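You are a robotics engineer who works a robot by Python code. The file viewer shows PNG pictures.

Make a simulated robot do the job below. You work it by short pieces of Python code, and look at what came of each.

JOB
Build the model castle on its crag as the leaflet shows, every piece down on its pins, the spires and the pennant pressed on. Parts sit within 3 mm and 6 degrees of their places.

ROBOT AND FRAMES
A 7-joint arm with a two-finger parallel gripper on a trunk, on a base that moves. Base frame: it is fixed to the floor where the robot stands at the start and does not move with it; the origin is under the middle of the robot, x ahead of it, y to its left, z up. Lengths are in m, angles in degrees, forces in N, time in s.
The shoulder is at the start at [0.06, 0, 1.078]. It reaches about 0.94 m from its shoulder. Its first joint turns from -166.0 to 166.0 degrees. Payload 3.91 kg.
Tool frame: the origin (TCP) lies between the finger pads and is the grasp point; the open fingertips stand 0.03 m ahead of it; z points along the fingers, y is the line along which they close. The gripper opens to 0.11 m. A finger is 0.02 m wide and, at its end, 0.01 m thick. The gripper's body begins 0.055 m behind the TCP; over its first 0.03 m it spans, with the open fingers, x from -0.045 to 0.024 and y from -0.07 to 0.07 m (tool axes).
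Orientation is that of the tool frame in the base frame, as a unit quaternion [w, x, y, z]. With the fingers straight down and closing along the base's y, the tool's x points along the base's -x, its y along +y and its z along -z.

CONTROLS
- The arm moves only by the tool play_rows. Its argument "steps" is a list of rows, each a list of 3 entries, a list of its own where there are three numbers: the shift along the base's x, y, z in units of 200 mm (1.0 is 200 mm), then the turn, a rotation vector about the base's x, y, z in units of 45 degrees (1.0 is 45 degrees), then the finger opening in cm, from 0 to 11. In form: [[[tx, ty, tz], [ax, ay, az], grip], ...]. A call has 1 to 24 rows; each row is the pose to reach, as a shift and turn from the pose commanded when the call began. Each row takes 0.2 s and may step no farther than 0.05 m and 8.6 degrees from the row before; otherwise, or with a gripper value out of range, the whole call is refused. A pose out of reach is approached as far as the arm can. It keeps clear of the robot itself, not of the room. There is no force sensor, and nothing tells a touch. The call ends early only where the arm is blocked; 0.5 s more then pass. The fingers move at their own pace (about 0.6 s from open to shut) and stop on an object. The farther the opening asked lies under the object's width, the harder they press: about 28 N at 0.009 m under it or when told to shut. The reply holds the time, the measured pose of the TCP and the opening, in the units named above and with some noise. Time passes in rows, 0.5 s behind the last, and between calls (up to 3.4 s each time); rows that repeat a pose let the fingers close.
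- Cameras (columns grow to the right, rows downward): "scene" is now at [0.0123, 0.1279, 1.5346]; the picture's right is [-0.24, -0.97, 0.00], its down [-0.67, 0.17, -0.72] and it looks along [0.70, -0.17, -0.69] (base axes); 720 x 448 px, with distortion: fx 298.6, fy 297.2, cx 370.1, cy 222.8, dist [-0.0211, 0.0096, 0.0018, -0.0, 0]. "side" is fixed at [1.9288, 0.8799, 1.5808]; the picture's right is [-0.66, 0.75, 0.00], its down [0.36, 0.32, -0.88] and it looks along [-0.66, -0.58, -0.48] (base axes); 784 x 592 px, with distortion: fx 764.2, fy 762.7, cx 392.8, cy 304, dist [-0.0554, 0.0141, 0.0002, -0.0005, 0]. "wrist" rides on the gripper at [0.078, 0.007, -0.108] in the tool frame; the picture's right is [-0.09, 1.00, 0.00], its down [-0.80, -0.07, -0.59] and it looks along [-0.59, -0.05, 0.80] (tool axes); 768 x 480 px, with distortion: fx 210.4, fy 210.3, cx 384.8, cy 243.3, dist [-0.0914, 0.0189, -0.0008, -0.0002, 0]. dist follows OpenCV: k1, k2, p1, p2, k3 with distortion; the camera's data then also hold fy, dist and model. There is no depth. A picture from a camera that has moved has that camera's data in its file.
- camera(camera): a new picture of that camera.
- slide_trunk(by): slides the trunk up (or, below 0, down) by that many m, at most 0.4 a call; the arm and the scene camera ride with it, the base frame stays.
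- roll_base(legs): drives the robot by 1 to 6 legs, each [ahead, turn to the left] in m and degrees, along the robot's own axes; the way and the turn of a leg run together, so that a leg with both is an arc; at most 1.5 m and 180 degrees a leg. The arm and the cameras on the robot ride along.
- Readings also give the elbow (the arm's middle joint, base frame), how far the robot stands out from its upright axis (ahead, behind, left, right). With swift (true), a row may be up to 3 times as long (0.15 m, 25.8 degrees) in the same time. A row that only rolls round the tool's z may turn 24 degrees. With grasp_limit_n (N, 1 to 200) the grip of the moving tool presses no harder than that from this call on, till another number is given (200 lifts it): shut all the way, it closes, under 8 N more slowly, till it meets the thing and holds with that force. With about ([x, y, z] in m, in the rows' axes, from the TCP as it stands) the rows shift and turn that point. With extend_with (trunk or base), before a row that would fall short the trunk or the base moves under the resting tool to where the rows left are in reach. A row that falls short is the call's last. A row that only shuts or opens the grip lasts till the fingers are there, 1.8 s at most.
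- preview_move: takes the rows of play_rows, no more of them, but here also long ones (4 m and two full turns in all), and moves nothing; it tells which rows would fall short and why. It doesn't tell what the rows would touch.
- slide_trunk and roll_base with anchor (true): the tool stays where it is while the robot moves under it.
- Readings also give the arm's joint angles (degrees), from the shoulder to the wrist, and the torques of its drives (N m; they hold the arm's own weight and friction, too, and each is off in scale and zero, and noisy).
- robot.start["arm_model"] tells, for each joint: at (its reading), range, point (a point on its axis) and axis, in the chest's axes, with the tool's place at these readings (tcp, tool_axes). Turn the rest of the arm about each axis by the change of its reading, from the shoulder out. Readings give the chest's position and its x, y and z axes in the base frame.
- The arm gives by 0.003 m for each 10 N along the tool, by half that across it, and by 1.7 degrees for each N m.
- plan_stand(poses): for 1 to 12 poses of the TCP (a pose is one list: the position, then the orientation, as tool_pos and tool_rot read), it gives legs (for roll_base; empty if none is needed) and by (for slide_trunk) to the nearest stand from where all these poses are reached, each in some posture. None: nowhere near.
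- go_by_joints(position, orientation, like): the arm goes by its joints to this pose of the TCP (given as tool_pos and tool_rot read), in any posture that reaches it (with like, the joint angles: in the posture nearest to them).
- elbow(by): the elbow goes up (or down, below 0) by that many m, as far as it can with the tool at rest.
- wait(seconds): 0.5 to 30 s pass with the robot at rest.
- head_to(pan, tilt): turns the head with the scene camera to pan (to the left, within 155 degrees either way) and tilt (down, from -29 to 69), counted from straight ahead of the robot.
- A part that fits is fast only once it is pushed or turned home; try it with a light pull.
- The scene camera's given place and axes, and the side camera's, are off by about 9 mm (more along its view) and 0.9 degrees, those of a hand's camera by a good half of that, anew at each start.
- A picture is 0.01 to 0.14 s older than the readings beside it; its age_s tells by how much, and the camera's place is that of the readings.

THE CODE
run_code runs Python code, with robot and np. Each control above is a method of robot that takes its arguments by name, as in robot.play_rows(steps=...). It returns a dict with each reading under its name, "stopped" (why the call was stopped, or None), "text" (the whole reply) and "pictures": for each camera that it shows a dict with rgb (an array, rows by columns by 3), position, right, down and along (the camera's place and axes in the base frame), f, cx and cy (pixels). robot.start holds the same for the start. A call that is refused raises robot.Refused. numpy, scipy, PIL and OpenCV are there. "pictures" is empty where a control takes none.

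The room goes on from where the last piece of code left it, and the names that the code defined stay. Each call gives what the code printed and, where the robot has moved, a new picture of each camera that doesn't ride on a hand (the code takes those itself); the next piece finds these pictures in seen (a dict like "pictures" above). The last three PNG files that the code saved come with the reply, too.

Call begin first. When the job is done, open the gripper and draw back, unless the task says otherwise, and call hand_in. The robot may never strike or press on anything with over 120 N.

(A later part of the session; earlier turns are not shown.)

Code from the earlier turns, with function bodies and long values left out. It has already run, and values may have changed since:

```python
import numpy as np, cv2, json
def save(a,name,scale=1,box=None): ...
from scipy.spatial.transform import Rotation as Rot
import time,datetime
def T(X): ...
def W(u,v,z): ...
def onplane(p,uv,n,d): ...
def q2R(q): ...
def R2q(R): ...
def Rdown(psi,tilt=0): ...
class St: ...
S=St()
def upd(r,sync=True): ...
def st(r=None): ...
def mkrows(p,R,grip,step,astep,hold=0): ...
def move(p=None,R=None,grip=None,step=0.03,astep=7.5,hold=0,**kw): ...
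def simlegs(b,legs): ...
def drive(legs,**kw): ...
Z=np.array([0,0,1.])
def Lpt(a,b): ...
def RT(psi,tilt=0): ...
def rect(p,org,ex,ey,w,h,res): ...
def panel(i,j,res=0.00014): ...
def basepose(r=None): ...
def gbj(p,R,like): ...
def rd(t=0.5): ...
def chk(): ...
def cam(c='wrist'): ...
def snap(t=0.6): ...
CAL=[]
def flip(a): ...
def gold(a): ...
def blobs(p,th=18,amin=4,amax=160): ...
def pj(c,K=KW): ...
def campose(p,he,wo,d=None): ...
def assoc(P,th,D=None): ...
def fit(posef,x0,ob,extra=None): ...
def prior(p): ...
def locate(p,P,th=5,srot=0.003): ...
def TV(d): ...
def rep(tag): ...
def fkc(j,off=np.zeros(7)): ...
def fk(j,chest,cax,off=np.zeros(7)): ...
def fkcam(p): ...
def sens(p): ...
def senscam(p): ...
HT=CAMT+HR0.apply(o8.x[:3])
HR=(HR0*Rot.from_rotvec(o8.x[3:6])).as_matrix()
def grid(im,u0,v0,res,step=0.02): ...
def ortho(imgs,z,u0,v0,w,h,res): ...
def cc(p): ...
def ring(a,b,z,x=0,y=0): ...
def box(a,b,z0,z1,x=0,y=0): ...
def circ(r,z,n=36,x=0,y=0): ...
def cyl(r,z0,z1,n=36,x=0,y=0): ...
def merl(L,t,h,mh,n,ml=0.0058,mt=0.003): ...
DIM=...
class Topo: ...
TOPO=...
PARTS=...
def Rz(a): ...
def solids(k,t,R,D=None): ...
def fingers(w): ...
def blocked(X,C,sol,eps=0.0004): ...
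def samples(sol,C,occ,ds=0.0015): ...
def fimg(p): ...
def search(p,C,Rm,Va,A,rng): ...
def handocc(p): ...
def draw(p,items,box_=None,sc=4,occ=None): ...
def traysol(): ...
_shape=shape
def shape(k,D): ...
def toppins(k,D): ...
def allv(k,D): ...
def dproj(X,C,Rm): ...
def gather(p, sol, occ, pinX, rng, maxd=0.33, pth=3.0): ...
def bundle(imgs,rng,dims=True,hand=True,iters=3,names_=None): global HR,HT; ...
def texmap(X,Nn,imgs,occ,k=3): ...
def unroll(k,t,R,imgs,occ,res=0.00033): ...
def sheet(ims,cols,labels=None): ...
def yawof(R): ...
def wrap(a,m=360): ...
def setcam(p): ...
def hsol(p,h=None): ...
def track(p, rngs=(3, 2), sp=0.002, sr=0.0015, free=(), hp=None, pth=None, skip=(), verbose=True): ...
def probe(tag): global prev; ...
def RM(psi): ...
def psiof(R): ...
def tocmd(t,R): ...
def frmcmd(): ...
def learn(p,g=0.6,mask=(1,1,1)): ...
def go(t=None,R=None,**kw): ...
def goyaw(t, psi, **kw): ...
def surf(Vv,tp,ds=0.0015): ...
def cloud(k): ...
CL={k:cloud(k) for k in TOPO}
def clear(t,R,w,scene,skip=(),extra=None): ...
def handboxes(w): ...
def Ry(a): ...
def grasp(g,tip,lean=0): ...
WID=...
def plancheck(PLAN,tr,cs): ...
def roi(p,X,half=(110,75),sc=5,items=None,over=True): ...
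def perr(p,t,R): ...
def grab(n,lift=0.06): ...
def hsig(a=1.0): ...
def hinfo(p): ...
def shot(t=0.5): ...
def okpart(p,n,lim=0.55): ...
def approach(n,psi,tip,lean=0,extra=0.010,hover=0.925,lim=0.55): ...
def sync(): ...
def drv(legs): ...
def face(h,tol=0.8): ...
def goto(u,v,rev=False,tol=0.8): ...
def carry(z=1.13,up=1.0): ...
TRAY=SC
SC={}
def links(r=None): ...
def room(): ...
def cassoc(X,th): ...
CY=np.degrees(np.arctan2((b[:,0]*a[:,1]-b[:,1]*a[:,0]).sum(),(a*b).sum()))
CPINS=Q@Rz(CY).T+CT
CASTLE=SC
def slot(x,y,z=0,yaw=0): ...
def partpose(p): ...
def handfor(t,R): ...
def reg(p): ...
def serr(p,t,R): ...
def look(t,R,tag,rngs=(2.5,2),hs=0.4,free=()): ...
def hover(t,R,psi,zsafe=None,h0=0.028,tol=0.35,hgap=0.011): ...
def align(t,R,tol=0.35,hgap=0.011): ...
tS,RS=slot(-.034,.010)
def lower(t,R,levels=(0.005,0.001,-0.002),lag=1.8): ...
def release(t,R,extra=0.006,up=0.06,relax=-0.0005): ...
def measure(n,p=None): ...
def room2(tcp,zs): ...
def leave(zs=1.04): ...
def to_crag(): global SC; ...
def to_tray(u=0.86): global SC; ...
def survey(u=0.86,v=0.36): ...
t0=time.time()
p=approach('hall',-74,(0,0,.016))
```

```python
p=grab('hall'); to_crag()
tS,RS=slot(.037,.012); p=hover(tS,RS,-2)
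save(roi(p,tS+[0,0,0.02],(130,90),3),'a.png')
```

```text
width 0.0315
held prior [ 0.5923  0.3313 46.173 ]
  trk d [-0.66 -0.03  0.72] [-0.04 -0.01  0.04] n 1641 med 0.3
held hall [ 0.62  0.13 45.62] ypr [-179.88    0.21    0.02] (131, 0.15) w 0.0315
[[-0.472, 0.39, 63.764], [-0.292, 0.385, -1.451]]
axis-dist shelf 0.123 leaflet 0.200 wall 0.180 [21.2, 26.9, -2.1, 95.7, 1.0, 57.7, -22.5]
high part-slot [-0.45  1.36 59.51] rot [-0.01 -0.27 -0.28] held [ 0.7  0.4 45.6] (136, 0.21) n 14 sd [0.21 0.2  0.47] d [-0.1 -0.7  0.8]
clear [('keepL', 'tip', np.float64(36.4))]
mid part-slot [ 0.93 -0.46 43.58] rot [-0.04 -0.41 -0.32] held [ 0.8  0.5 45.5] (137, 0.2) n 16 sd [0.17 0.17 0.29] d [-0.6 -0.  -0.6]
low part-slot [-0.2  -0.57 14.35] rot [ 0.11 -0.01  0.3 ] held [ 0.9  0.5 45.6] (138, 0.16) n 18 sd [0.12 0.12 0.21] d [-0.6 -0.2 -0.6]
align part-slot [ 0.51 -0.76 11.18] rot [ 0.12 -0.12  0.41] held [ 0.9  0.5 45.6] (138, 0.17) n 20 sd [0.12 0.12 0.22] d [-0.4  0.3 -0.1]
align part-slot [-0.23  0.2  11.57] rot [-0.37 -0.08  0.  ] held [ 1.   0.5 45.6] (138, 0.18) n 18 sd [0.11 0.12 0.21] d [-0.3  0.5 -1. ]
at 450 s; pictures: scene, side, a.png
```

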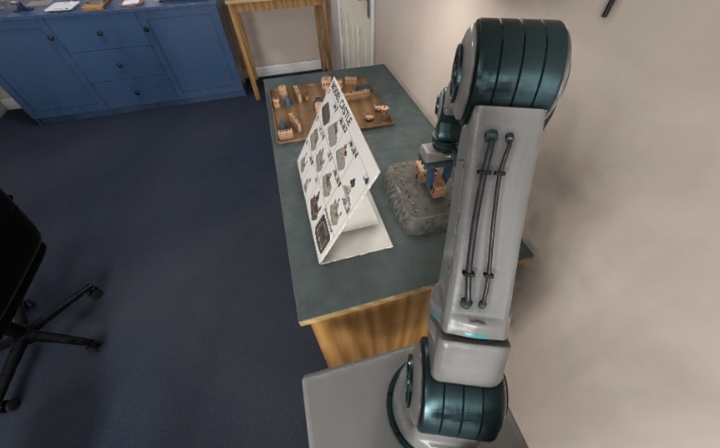

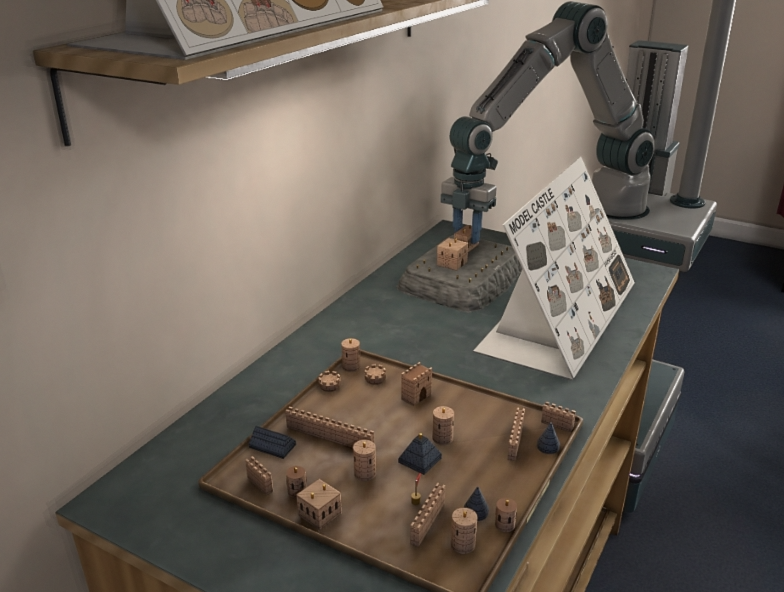

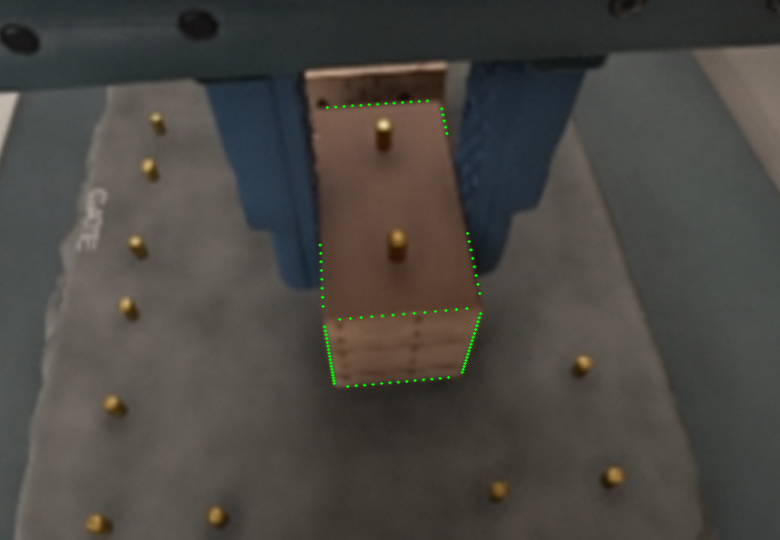

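```python
def seat(t,R,levels=(0.005,0.001,-0.004),**kw):
    if lower(t,R,levels): p=release(t,R,**kw)
    else: p=S.last
    save(roi(p,t+[0,0,0.02],(130,90),3),'a.png'); return p
p=seat(tS,RS)
```

```text
z5.0 part-slot [ 0.55 -0.55  6.3 ] rot [0.02 0.03 0.08] held [ 1.   0.6 45.5] (138, 0.19) n 18 sd [0.11 0.11 0.19] d [-0.9  0.4 -0.4]
    tq [-0.28, -18.12, 0.04, -7.56, 0.01, -0.07, 0.05]
z1.0 part-slot [ 0.52 -0.55  2.34] rot [-0.06  0.    0.02] held [ 1.   0.6 45.6] (138, 0.19) n 18 sd [0.1  0.11 0.19] d [-0.5  0.4 -0.6]
    tq [-0.29, -18.49, 0.07, -7.76, -0.02, -0.05, -0.02]
z-4.0 part-slot [ 0.47 -0.41  0.51] rot [ 0.01 -0.6   0.02] held [ 1.   0.6 45.6] (138, 0.19) n 18 sd [0.1  0.1  0.19] d [ 0.2  0.6 -0.4]
    tq [-0.55, -14.42, -0.01, -6.31, 0.13, -0.87, -0.04]
placed hall [ 0.14 -0.28  0.71] [ 0.1  -0.09 -0.05] (178, 0.12) sd [0.3  0.29 0.59]
at 460 s; pictures: scene, side, a.png
```

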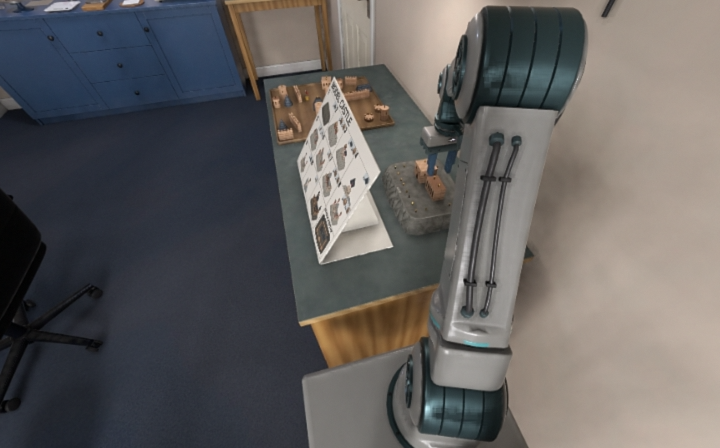

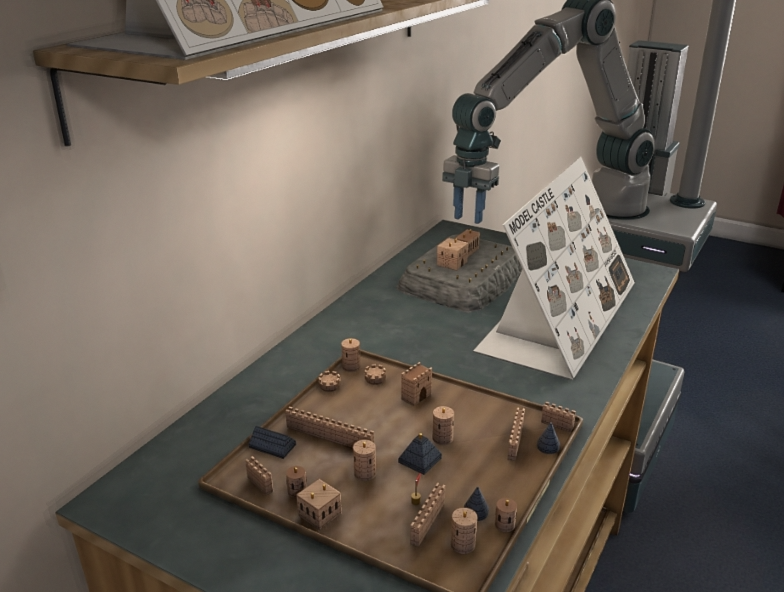

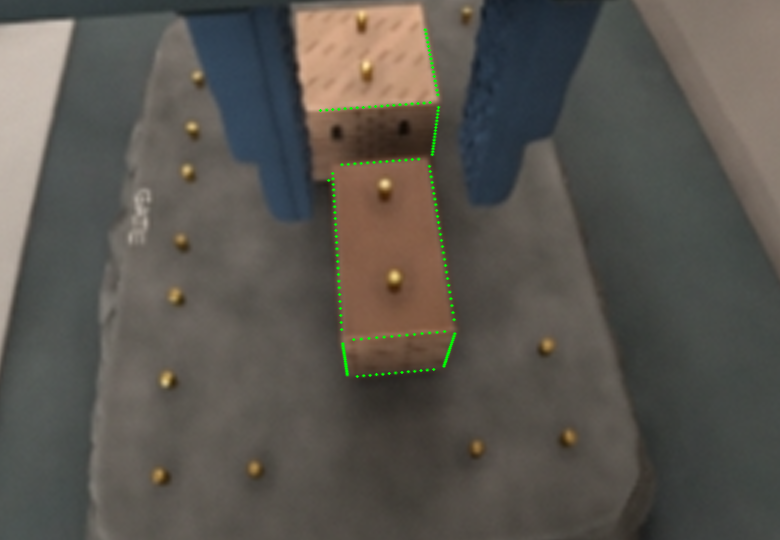

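```python
def grab(n,lift=0.06):
    o=SC[n]; p0=S.last; go(grip=0,hold=4); rd(0.5); w=S.r['width']
    if abs(w-WID[o['k']])>0.003: raise RuntimeError('width %s'%w)
    del SC[n]
    S.held=dict(n=n,k=o['k'],t=p0['Rt'].T@(o['t']-p0['tcp']),R=p0['Rt'].T@o['R']); h=S.held; t0_=h['t'].copy(); h['t'][1]=0.0004; h['t0']=t0_
    print('width',w,'held prior',t0_*1000)
    t,R=frmcmd(); go(t+[0,0,0.012],step=0.003); go(t+[0,0,lift],step=0.012)
    p=track(shot(),(3,2,2),hp=hsig(),verbose=False); hinfo(p); S.last=p; return p
def hsig(a=1.0):
    rnd=S.held['k'] in('tower','turret','spire','flag')
    return np.array([0.001,0.0007,0.0003,0.004,0.01,1e-5 if rnd else 0.015])*a
to_tray(0.92); survey(0.92,0.33); p=approach('keepU',-12,(0,0,.014))
save(roi(p,SC['keepU']['t']+[0,0,.03],sc=3),'a.png')
```

```text
[[-0.172, 0.978, 63.12], [0.932, 0.978, 0.172]] [  0.9305   0.8762 -90.2776]
  trk d [0.48 0.83 0.61] [ 0.03 -0.02  0.04] n 2042 med 0.28
misfit {}
clear [('uA', 'tip', np.float64(7.4)), ('rim', 'tip', np.float64(15.8))] part [1.0393 0.3243 0.8256] 168.2 (173, 0.1)
above [ 0.2513  1.5263 39.102 ] [ 0.0198 -0.4232 -0.1314] (175, 0.14)
at [-1.37  0.25 -0.76] [ 0.18  0.06 -0.14] (175, 0.12)
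at [-0.26 -0.1   0.04] [ 0.18  0.03 -0.14] (175, 0.12)
at 503 s; pictures: scene, side, a.png
```

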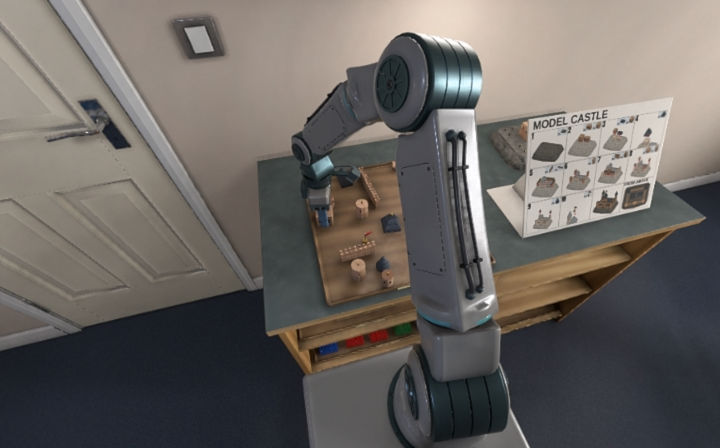

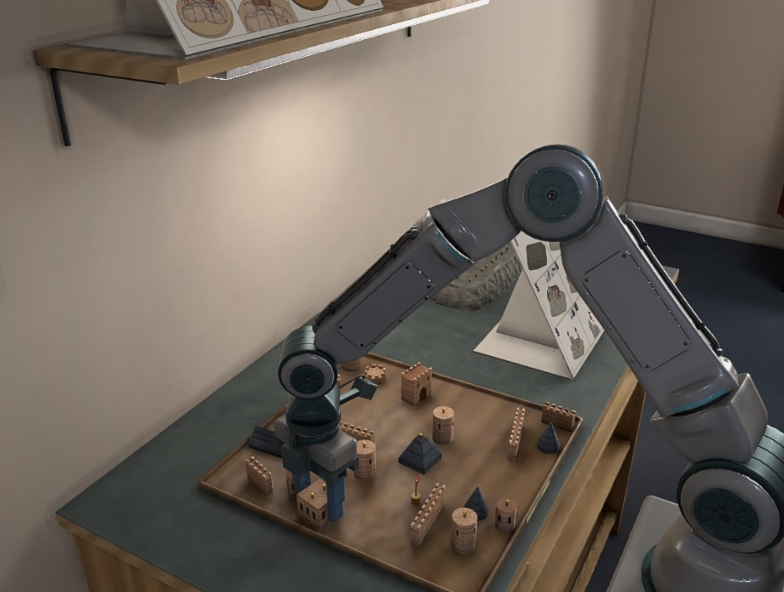

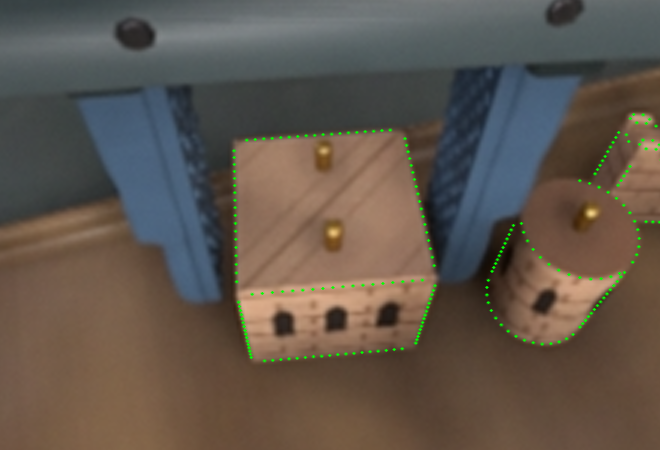

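```python
def atop(n,h,yaw=None):
    o=CASTLE[n]; return o['t']+[0,0,h],(o['R'] if yaw is None else Rz(CY+yaw))
p=grab('keepU'); to_crag()
tS,RS=atop('keepL',0.046); p=hover(tS,RS,-2)
save(roi(p,tS+[0,0,0.02],(130,90),3),'a.png')
```

```text
width 0.0416 held prior [-0.2838  0.02   44.0431]
held keepU [-0.12  0.32 44.11] ypr [179.82   0.24   0.22] (137, 0.1) w 0.0416
[[-0.463, 0.39, 64.764], [-0.293, 0.386, -1.957]]
axis-dist shelf 0.108 leaflet 0.208 wall 0.181 [26.0, 34.1, 10.5, 76.0, -6.2, 70.5, -15.1]
high part-slot [ 0.28  1.62 60.14] rot [ 0.01  0.21 -0.25] held [-0.6  0.4 44.1] (137, 0.16) n 267 sd [0.2  0.19 0.32] d [-0.7 -1.1  0. ]
clear [('keepL', 'tip', np.float64(13.8)), ('hall', 'tip', np.float64(38.3))]
mid part-slot [-0.09 -0.15 42.98] rot [-0.11 -0.2  -0.17] held [-0.5  0.4 44.2] (136, 0.14) n 258 sd [0.17 0.16 0.27] d [ 0.2  0.3 -0.4]
low part-slot [-0.99 -1.41 13.44] rot [-0.14 -0.32 -0.2 ] held [-0.3  0.4 44.1] (137, 0.11) n 249 sd [0.12 0.12 0.21] d [ 0.2  0.1 -0.8]
align part-slot [-0.33 -1.16 11.25] rot [0.   0.12 0.39] held [-0.3  0.4 44.1] (137, 0.1) n 240 sd [0.12 0.12 0.2 ] d [-0.2  0.4 -0.9]
align part-slot [-0.24 -0.18 12.68] rot [ 0.02  0.04 -0.14] held [-0.2  0.4 44.1] (137, 0.12) n 244 sd [0.12 0.12 0.21] d [-0.2  0.2 -0.6]
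at 547 s; pictures: scene, side, a.png
```

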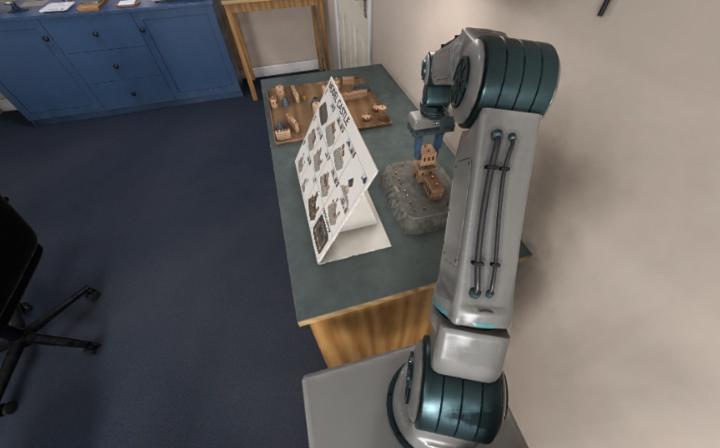

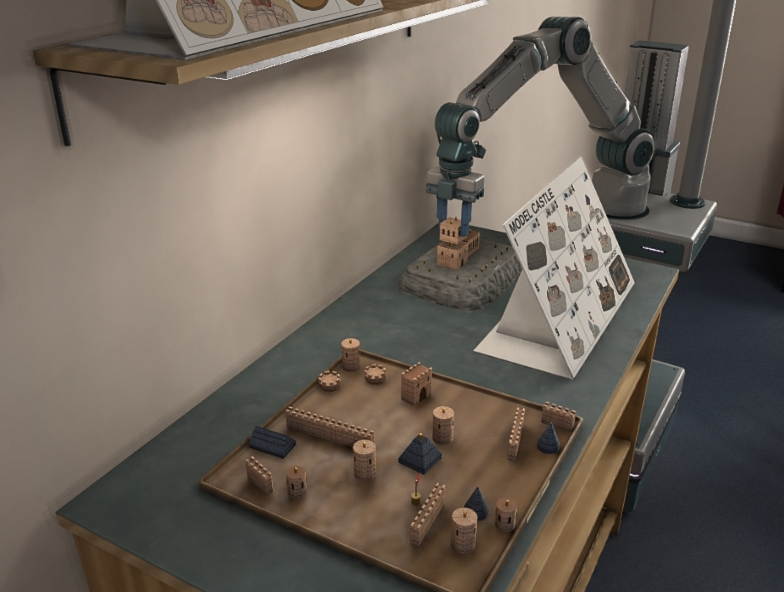

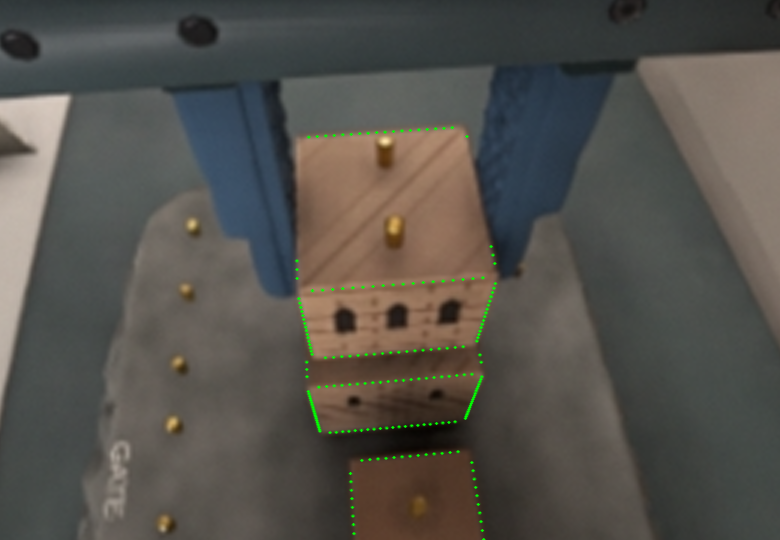

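```python
p=seat(tS,RS,up=0.05)
if S.held is None:
    to_tray(0.9); survey(0.94,0.26); p=approach('roof',-85,(0,0,.0022),extra=0.009)
    save(roi(p,SC['roof']['t']+[0,0,.02],sc=4),'b.png')
```

```text
z5.0 part-slot [0.53 0.46 4.56] rot [ 0.02 -0.04 -0.11] held [-0.2  0.4 44.2] (137, 0.1) n 244 sd [0.11 0.11 0.19] d [ 0.3  0.5 -0.7]
    tq [-0.19, -20.68, 1.26, -8.23, -0.07, 0.04, 0.06]
z1.0 part-slot [1.09 0.8  1.68] rot [ 0.02 -0.11 -0.08] held [-0.2  0.4 44.2] (137, 0.09) n 244 sd [0.11 0.11 0.19] d [ 0.5  0.8 -0.4]
    tq [-0.28, -20.52, 0.89, -8.39, -0.08, 0.06, 0.07]
z-4.0 part-slot [0.85 0.7  0.03] rot [ 0.09 -0.11 -0.07] held [-0.2  0.4 44.2] (137, 0.1) n 244 sd [0.11 0.11 0.19] d [ 0.3  0.8 -0.5]
    tq [-1.36, -16.62, 1.67, -5.89, 0.27, -0.08, 0.02]
placed keepU [1.74 0.2  1.23] [ 0.32 -0.21  0.02] (150, 0.13) sd [0.38 0.27 0.58]
[[-0.163, 0.963, 61.587], [0.888, 0.964, -0.365]] [  0.8892   0.8765 -89.318 ]
  trk d [0.8  0.51 0.53] [ 0.    0.03 -0.05] n 1542 med 0.29
misfit {}
clear [('wl', 'fing', np.float64(8.2)), ('rim', 'tip', np.float64(21.4))] part [0.9544 0.1781 0.8255] 94.79 (242, 0.25)
above [-0.1122  0.821  31.5016] [0.0086 0.0368 0.0488] (244, 0.33)
at [-0.09 -0.49 -0.55] [-0.13 -0.43  0.07] (240, 0.36)
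at 596 s; pictures: scene, side, a.png, b.png
```

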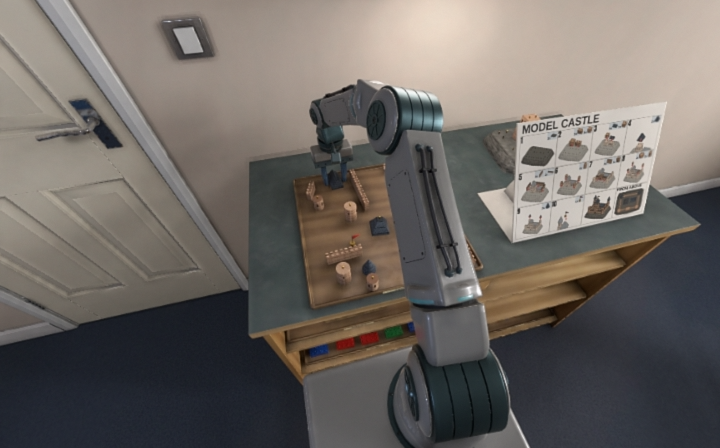

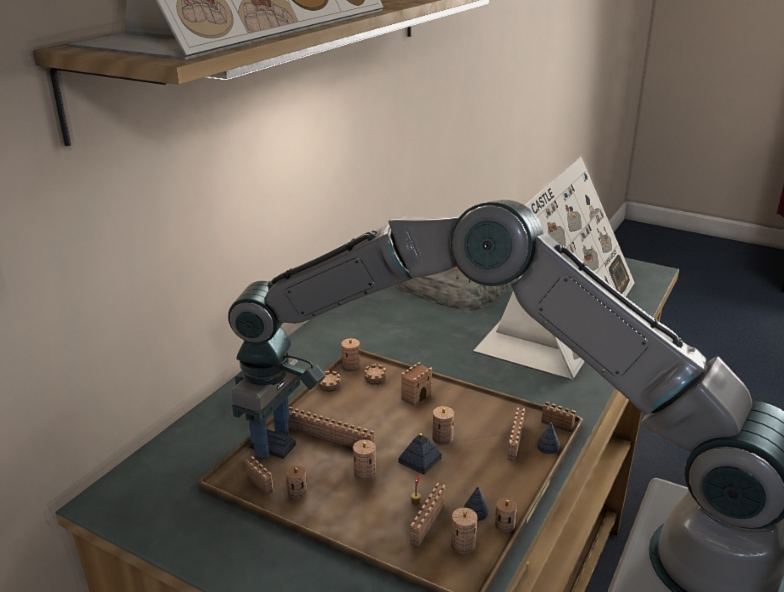

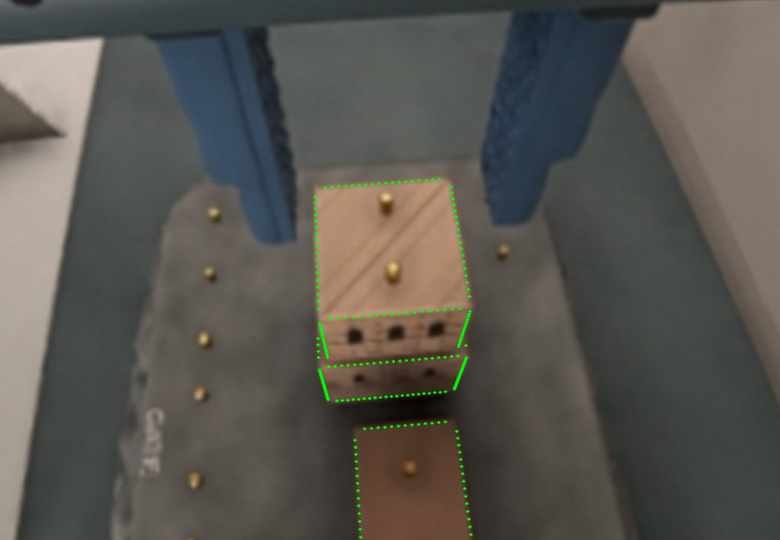

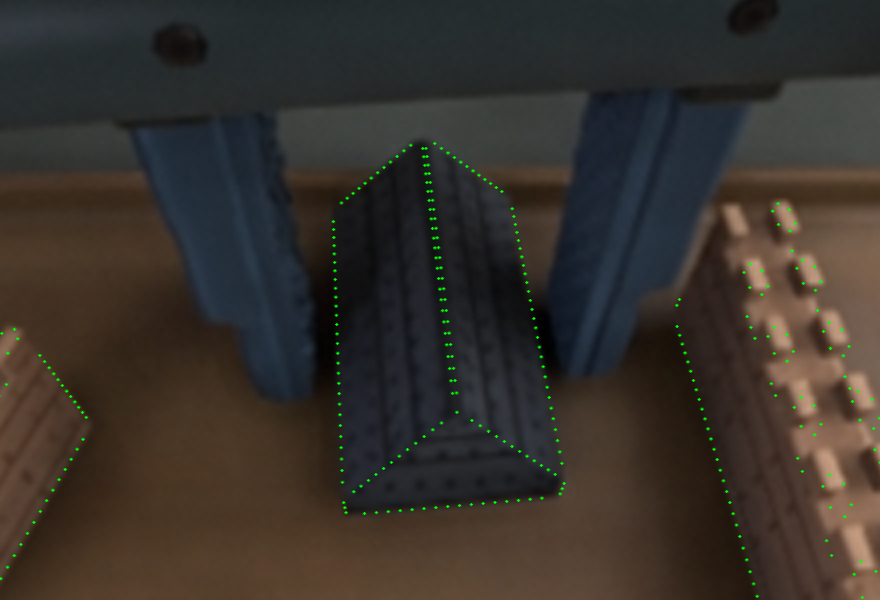

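```python
def lower(t,R,levels=(0.005,0.002,-0.004),lag=1.9,tol=0.4):
    L=CL[S.held['k']][:,0].max()
    for z in levels:
        for i in range(5):
            th,Rh=handfor(t,R); zz=z+(0.0006*(-1)**i if i else 0)
            go(th+[0,0,zz],Rh,step=0.0015); p,e,er=look(t,R,'z%.1f'%(zz*1000),hs=0.6)
            if e[2]>max(zz*1000,0)+lag: print('NOT FOLLOWING',S.r['joint torques']); return False
            if z<=0: break
            learn(p,0.6,(1,1,0.3))
            if z>0.003 or (np.hypot(*e[:2])<tol+0.07*i and abs(np.radians(er[2]))*L*1000<0.35+0.05*i): break
    print('    tq',S.r['joint torques']); S.e=e; return True
def seat(t,R,levels=(0.005,0.002,-0.004),**kw):
    if lower(t,R,levels): p=release(t,R,**kw)
    else: p=S.last
    save(roi(p,t+[0,0,0.02],(130,90),3),'a.png'); return p
def measure(n,p=None,sz=0.0003):
    rnd=SC[n]['k'] in('tower','turret','spire','flag'); t,R=SC[n]['slot']
    p=track(p or shot(),(3,2,2),free={n:[0.0015,0.0015,sz,0.005,0.005,1e-5 if rnd else 0.02]},verbose=False); o=SC[n]; S.last=p
    print('placed',n,(Rz(CY).T@(o['t']-t)*1000).round(2),(Rz(CY).T@np.degrees(Rot.from_matrix(o['R']@R.T).as_rotvec())).round(2),p['q'].get(n),'sd',(p['sd'][6:9]*1000).round(2))
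    o['t']=np.r_[o['t'][:2]*0.8+t[:2]*0.2,t[2]]; o['R']=Rz(yawof(o['R'])); return p
o=CASTLE['keepU']; o['t']=o['slot'][0]+Rz(CY)@[0.0009,0.0004,0]
p=grab('roof'); to_crag()
tS,RS=atop('hall',0.040); p=hover(tS,RS,-2)
save(roi(p,tS+[0,0,0.02],(130,90),3),'a.png')
```

```text
width 0.0363 held prior [ 0.5694 -0.102  31.6466]
held roof [-0.44  0.19 31.65] ypr [179.91  -0.08   0.36] (182, 0.49) w 0.0363
[[-0.475, 0.39, 65.017], [-0.291, 0.387, -1.247]]
axis-dist shelf 0.110 leaflet 0.202 wall 0.181 [31.7, 25.1, 11.4, 94.2, -4.8, 61.2, -17.7]
high part-slot [-1.52 -1.25 60.66] rot [-0.26  0.15  0.05] held [-0.5  0.2 31.7] (185, 0.22) n 123 sd [0.24 0.18 0.51] d [0.3 0.8 0.5]
clear [('hall', 'tip', np.float64(5.1)), ('keepU', 'body', np.float64(35.4))]
mid part-slot [ 0.82  0.44 43.34] rot [ 0.16 -0.    0.09] held [-0.6  0.2 31.7] (183, 0.22) n 122 sd [0.2  0.17 0.38] d [-0.3  0.5 -0.6]
low part-slot [ 0.77 -1.05 13.9 ] rot [0.16 0.04 0.12] held [-0.3  0.2 31.7] (184, 0.57) n 88 sd [0.17 0.13 0.41] d [ 0.4  0.4 -0. ]
align part-slot [ 1.29  0.16 10.83] rot [0.2  0.22 0.16] held [-0.2  0.2 31.6] (179, 0.47) n 91 sd [0.15 0.13 0.27] d [-0.   0.7 -0.7]
align part-slot [ 0.81  0.74 12.76] rot [-0.1   0.06 -0.16] held [ 0.1  0.3 31.6] (192, 0.81) n 89 sd [0.16 0.13 0.3 ] d [ 0.3  0.7 -0.1]
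align part-slot [-0.25  1.01 11.13] rot [-0.17  0.12 -0.08] held [ 0.2  0.3 31.6] (186, 0.74) n 92 sd [0.15 0.13 0.29] d [-0.1  0.2 -1. ]
align part-slot [ 0.65 -0.17 11.81] rot [-0.19  0.19 -0.09] held [ 0.5  0.3 31.6] (181, 0.92) n 93 sd [0.16 0.13 0.31] d [ 0.1  0.7 -0.7]
align part-slot [-0.99 -0.35 10.47] rot [-0.17  0.25 -0.12] held [ 0.1  0.3 31.5] (177, 0.59) n 115 sd [0.14 0.12 0.27] d [-0.3  0.  -0.6]
align part-slot [ 0.01  0.44 12.5 ] rot [ 0.21 -0.34  0.43] held [ 0.   0.3 31.5] (187, 0.71) n 95 sd [0.15 0.13 0.31] d [ 0.   0.7 -0.5]
at 644 s; pictures: scene, side, a.png
```

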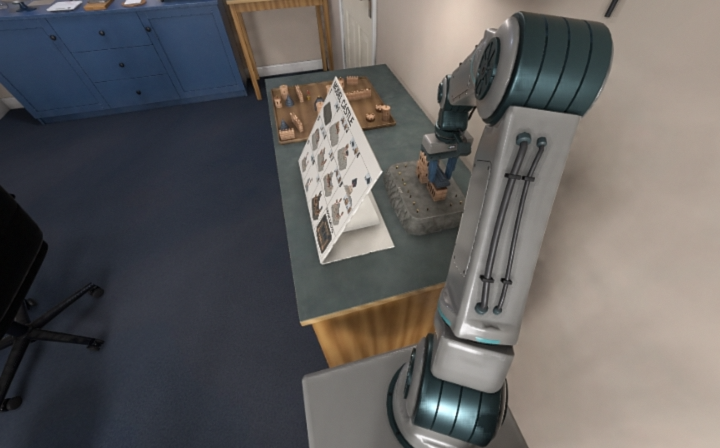

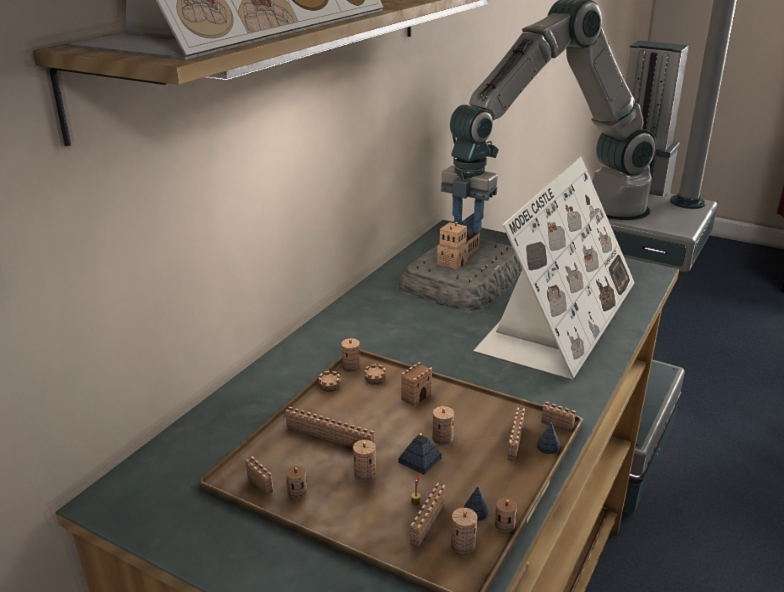

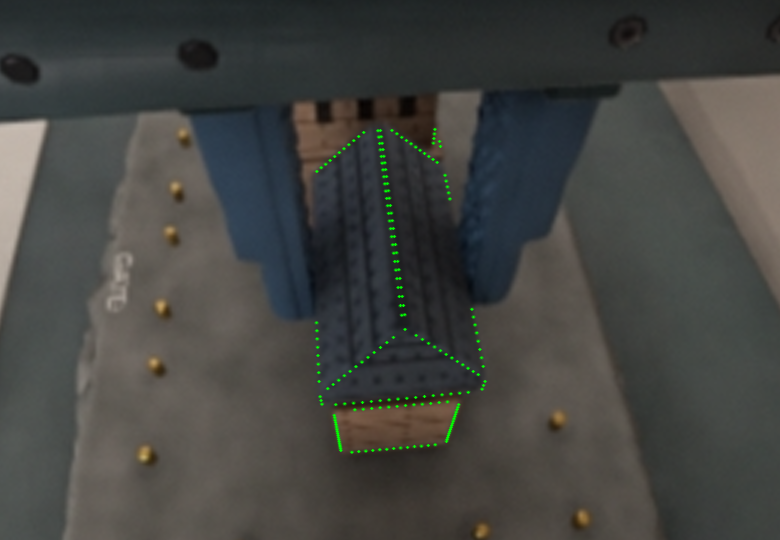

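```python
p=seat(tS,RS,up=0.06)
```

```text
z5.0 part-slot [-0.68 -0.34  5.38] rot [ 0.17 -0.16 -0.19] held [-0.2  0.2 31.4] (179, 0.42) n 93 sd [0.14 0.13 0.25] d [-0.5  0.3 -1.3]
z2.0 part-slot [-0.47 -0.2   1.9 ] rot [-0.25 -0.02 -0.28] held [-0.5  0.1 31.4] (182, 0.22) n 95 sd [0.13 0.12 0.23] d [ 0.1  0.4 -1.3]
z1.4 part-slot [0.22 0.4  2.41] rot [ 0.22 -0.01  0.22] held [-0.6  0.1 31.4] (183, 0.25) n 91 sd [0.13 0.12 0.24] d [ 0.3  0.3 -0.3]
z-4.0 part-slot [-0.41 -0.41  0.24] rot [0.17 0.5  0.19] held [-0.6  0.1 31.4] (180, 0.24) n 91 sd [0.14 0.12 0.24] d [-0.4  0.8 -1.4]
    tq [-0.43, -14.57, 0.8, -5.4, -0.08, 0.01, -0.03]
placed roof [-0.67 -0.47 -0.01] [ 0.21  0.14 -0.15] (229, 0.45) sd [0.22 0.18 0.28]
at 655 s; pictures: scene, side, a.png
```

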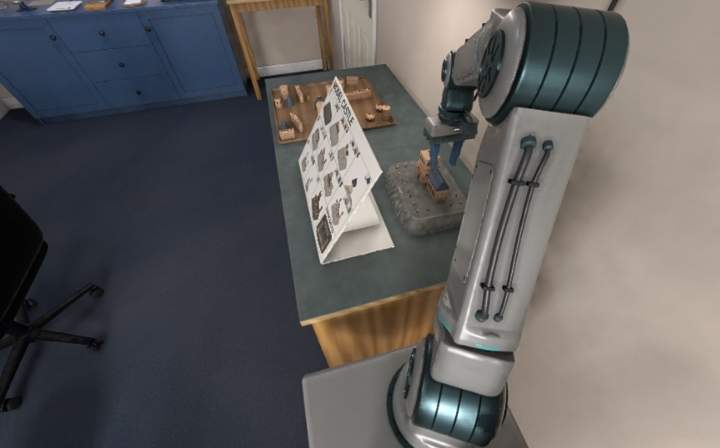

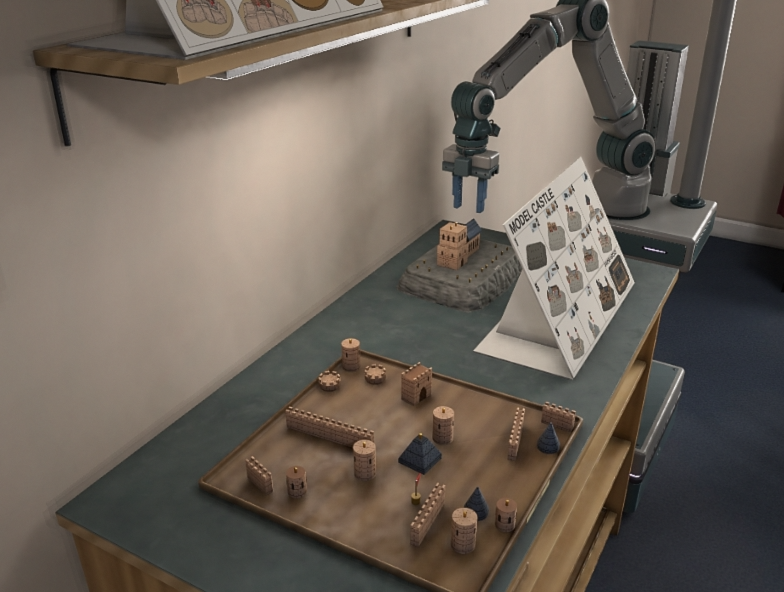

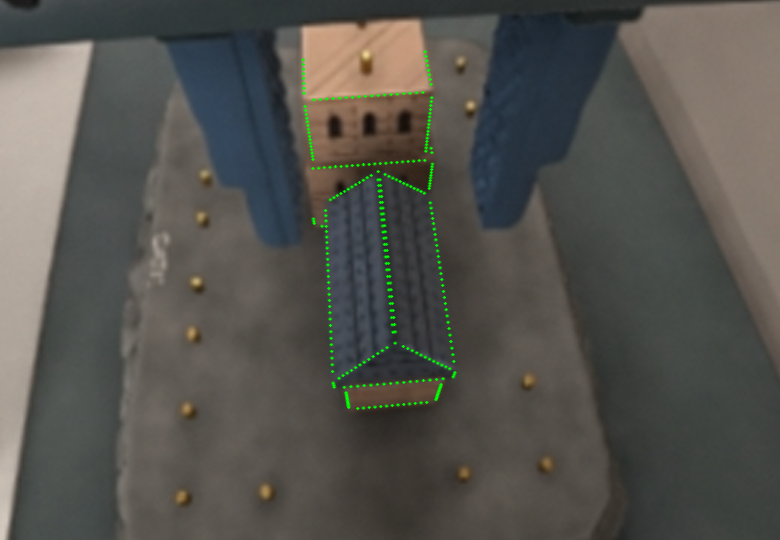

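```python
def neutral():
    j=S.r['joint angles']
    if abs(j[2])>9 or abs(j[4])>12:
        gbj(S.p,S.R,[0,j[1],0,j[3],0,j[5],0]); print('posture',j,'->',S.r['joint angles'])
to_tray(0.88); neutral(); survey(0.86,0.36)
EX=[]
for u,v,z,ps in [(0.76,0.17,0.93,-90),(0.80,0.19,0.93,-140),(0.74,0.21,0.93,-170),(0.72,0.19,0.935,-50),(0.75,0.19,0.93,-10),(0.76,0.26,0.935,-90),(0.76,0.52,0.935,-90),(0.72,0.53,0.935,-150),(0.78,0.53,0.935,-30),(0.93,0.52,0.935,-90),(0.91,0.45,0.935,-170),(0.94,0.42,0.935,-90),(0.96,0.43,0.935,-10),(0.93,0.50,0.935,-10),(0.89,0.39,0.935,-30),(0.87,0.38,0.935,-90)]:
    goyaw([u,v,z],ps,step=0.025); EX.append(shot())
ims=[roi(EX[0],SC['cA']['t'],(70,50),4,over=False),roi(EX[4],SC['cB']['t'],(70,50),4,over=False),roi(EX[6],SC['sB']['t'],(70,50),4,over=False),roi(EX[8],SC['sA']['t'],(70,50),4,over=False),roi(EX[9],SC['flag']['t']+[0,0,.02],(70,50),4,over=False),roi(EX[13],SC['flag']['t']+[0,0,.02],(70,50),4,over=False)]
save(sheet(ims,3),'a.png')
```

```text
[[-0.17, 0.975, 63.576], [0.885, 0.992, 1.958]] [  0.8858   0.876  -89.9327]
posture [28.1, -20.7, 20.7, 122.5, 7.6, 77.0, -10.2] -> [-1.4, -18.9, -0.7, 122.4, -0.1, 76.4, 0.9]
  trk d [-0.34  0.24  0.8 ] [ 0.01  0.01 -0.07] n 1595 med 0.27
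misfit {'ws2': (68, 0.52)}
at 733 s; pictures: scene, side, a.png
```

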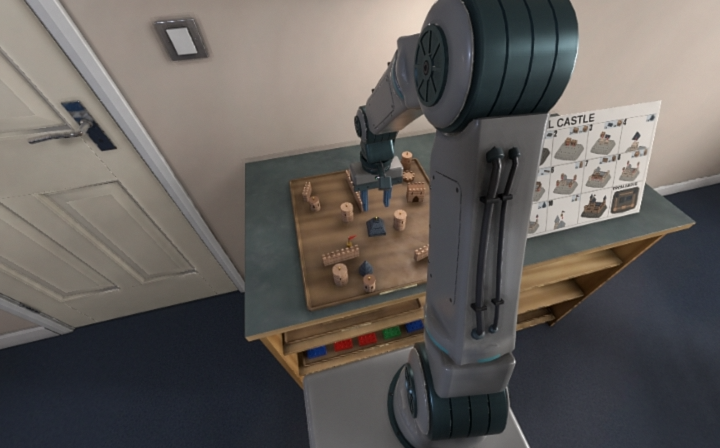

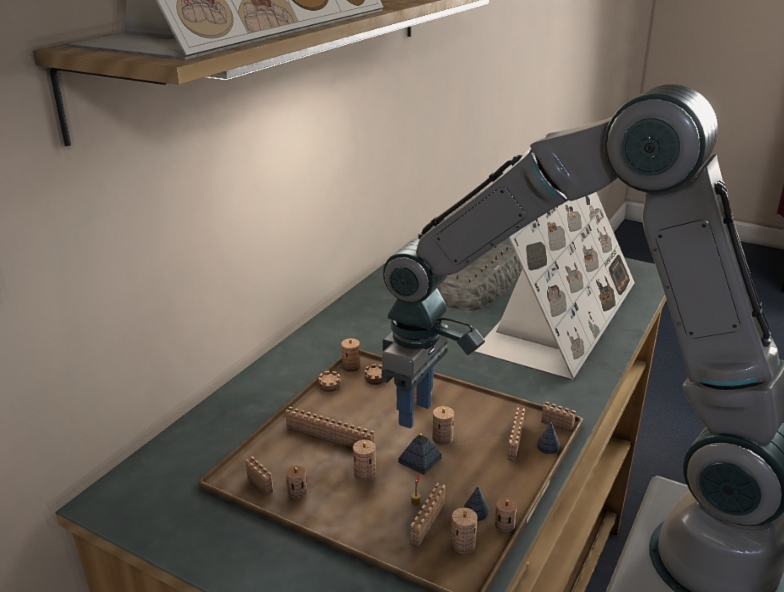

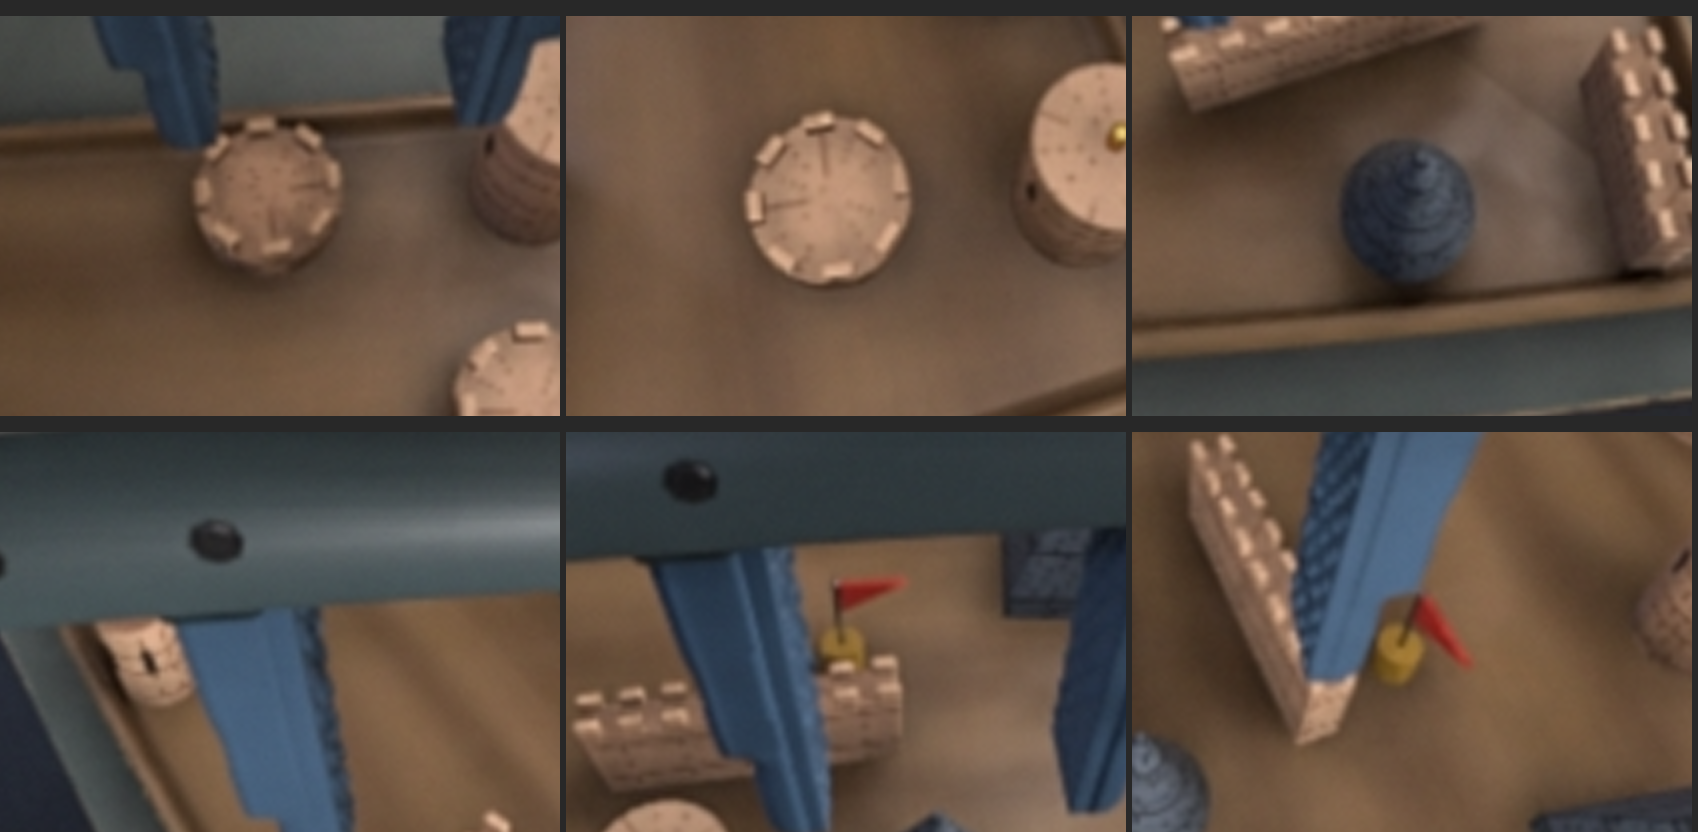

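```python
def shape(k,D):
    if k=='cap': return [np.r_[circ(D['cb'],0),cyl(D['cr'],D['cz'],D['ch'])]]+[box(0.0026,0.0066,D['ch']-1e-4,D['ch']+D['cm'],D['cmr'],0)@Rz(a).T for a in range(0,360,45)]
    return _shape(k,D)
DIM.update(cb=0.0165,cr=0.018,cz=0.005,ch=0.014,cm=0.004,cmr=0.0162)
TOPO['cap']=[Topo(v) for v in shape('cap',DIM)]
for n in('keepL','keepU','hall','roof'): PARTS.pop(n,None)
PARTS['cA'][1:3]=[0.7745,0.1645]
D0=dict(DIM); HT0,HR0_=HT.copy(),HR.copy()
for p in EX: track(p,(3,2),verbose=False,skip=('cA','cB'))
for rng in(3,2,2,1.5): bundle(EX+CAL,rng,hand=False)
print({k:(round(float(v)*1000,2),round(float(D0[k])*1000,2)) for k,v in DIM.items() if abs(v-D0[k])>0.00015})
for n in('cA','cB','sA','sB','flag','pyr'): print(n,np.round(PARTS[n][1:],4))
for n,(k,u,v,a) in PARTS.items():
    SC[n]['t']=np.array([u,v,DIM['z0']])
    if k not in('tower','turret'): SC[n]['R']=Rz(a)
ims=[roi(EX[i],SC[n]['t']+[0,0,.01],(45,35),6) for i,n in((0,'cA'),(5,'cA'),(3,'cB'),(1,'cB'),(6,'sB'),(13,'sA'))]
ims+=[roi(EX[i],SC[n]['t']+[0,0,.01],(45,35),6,over=False) for i,n in((5,'cA'),(1,'cB'),(10,'sA'))]
save(sheet(ims,3),'a.png')
```

```text
n 59608 median |r| 0.29 HT [  80.7795   10.3518 -111.6284] [ 94.8569   0.2079 -36.617 ]
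n 58349 median |r| 0.264 HT [  80.7795   10.3518 -111.6284] [ 94.8569   0.2079 -36.617 ]
n 58843 median |r| 0.26 HT [  80.7795   10.3518 -111.6284] [ 94.8569   0.2079 -36.617 ]
n 57635 median |r| 0.242 HT [  80.7795   10.3518 -111.6284] [ 94.8569   0.2079 -36.617 ]
{'cr': (18.57, 18.0), 'mh': (4.45, 4.22), 'wh': (29.17, 29.4), 'sh': (43.94, 43.52), 'pt': (14.26, 13.96), 'cm': (6.13, 4.0), 'cb': (13.89, 16.5), 'cz': (14.17, 5.0), 'cmr': (16.61, 16.2)}
cA [0.7775 0.1652 3.1886]
cB [ 0.7213  0.2226 -3.9277]
sA [0.9302 0.5088 0.    ]
sB [0.7482 0.5474 0.    ]
flag [  0.9531   0.4271 191.    ]
pyr [  0.872    0.3906 173.0254]
at 733 s; pictures: a.png
```

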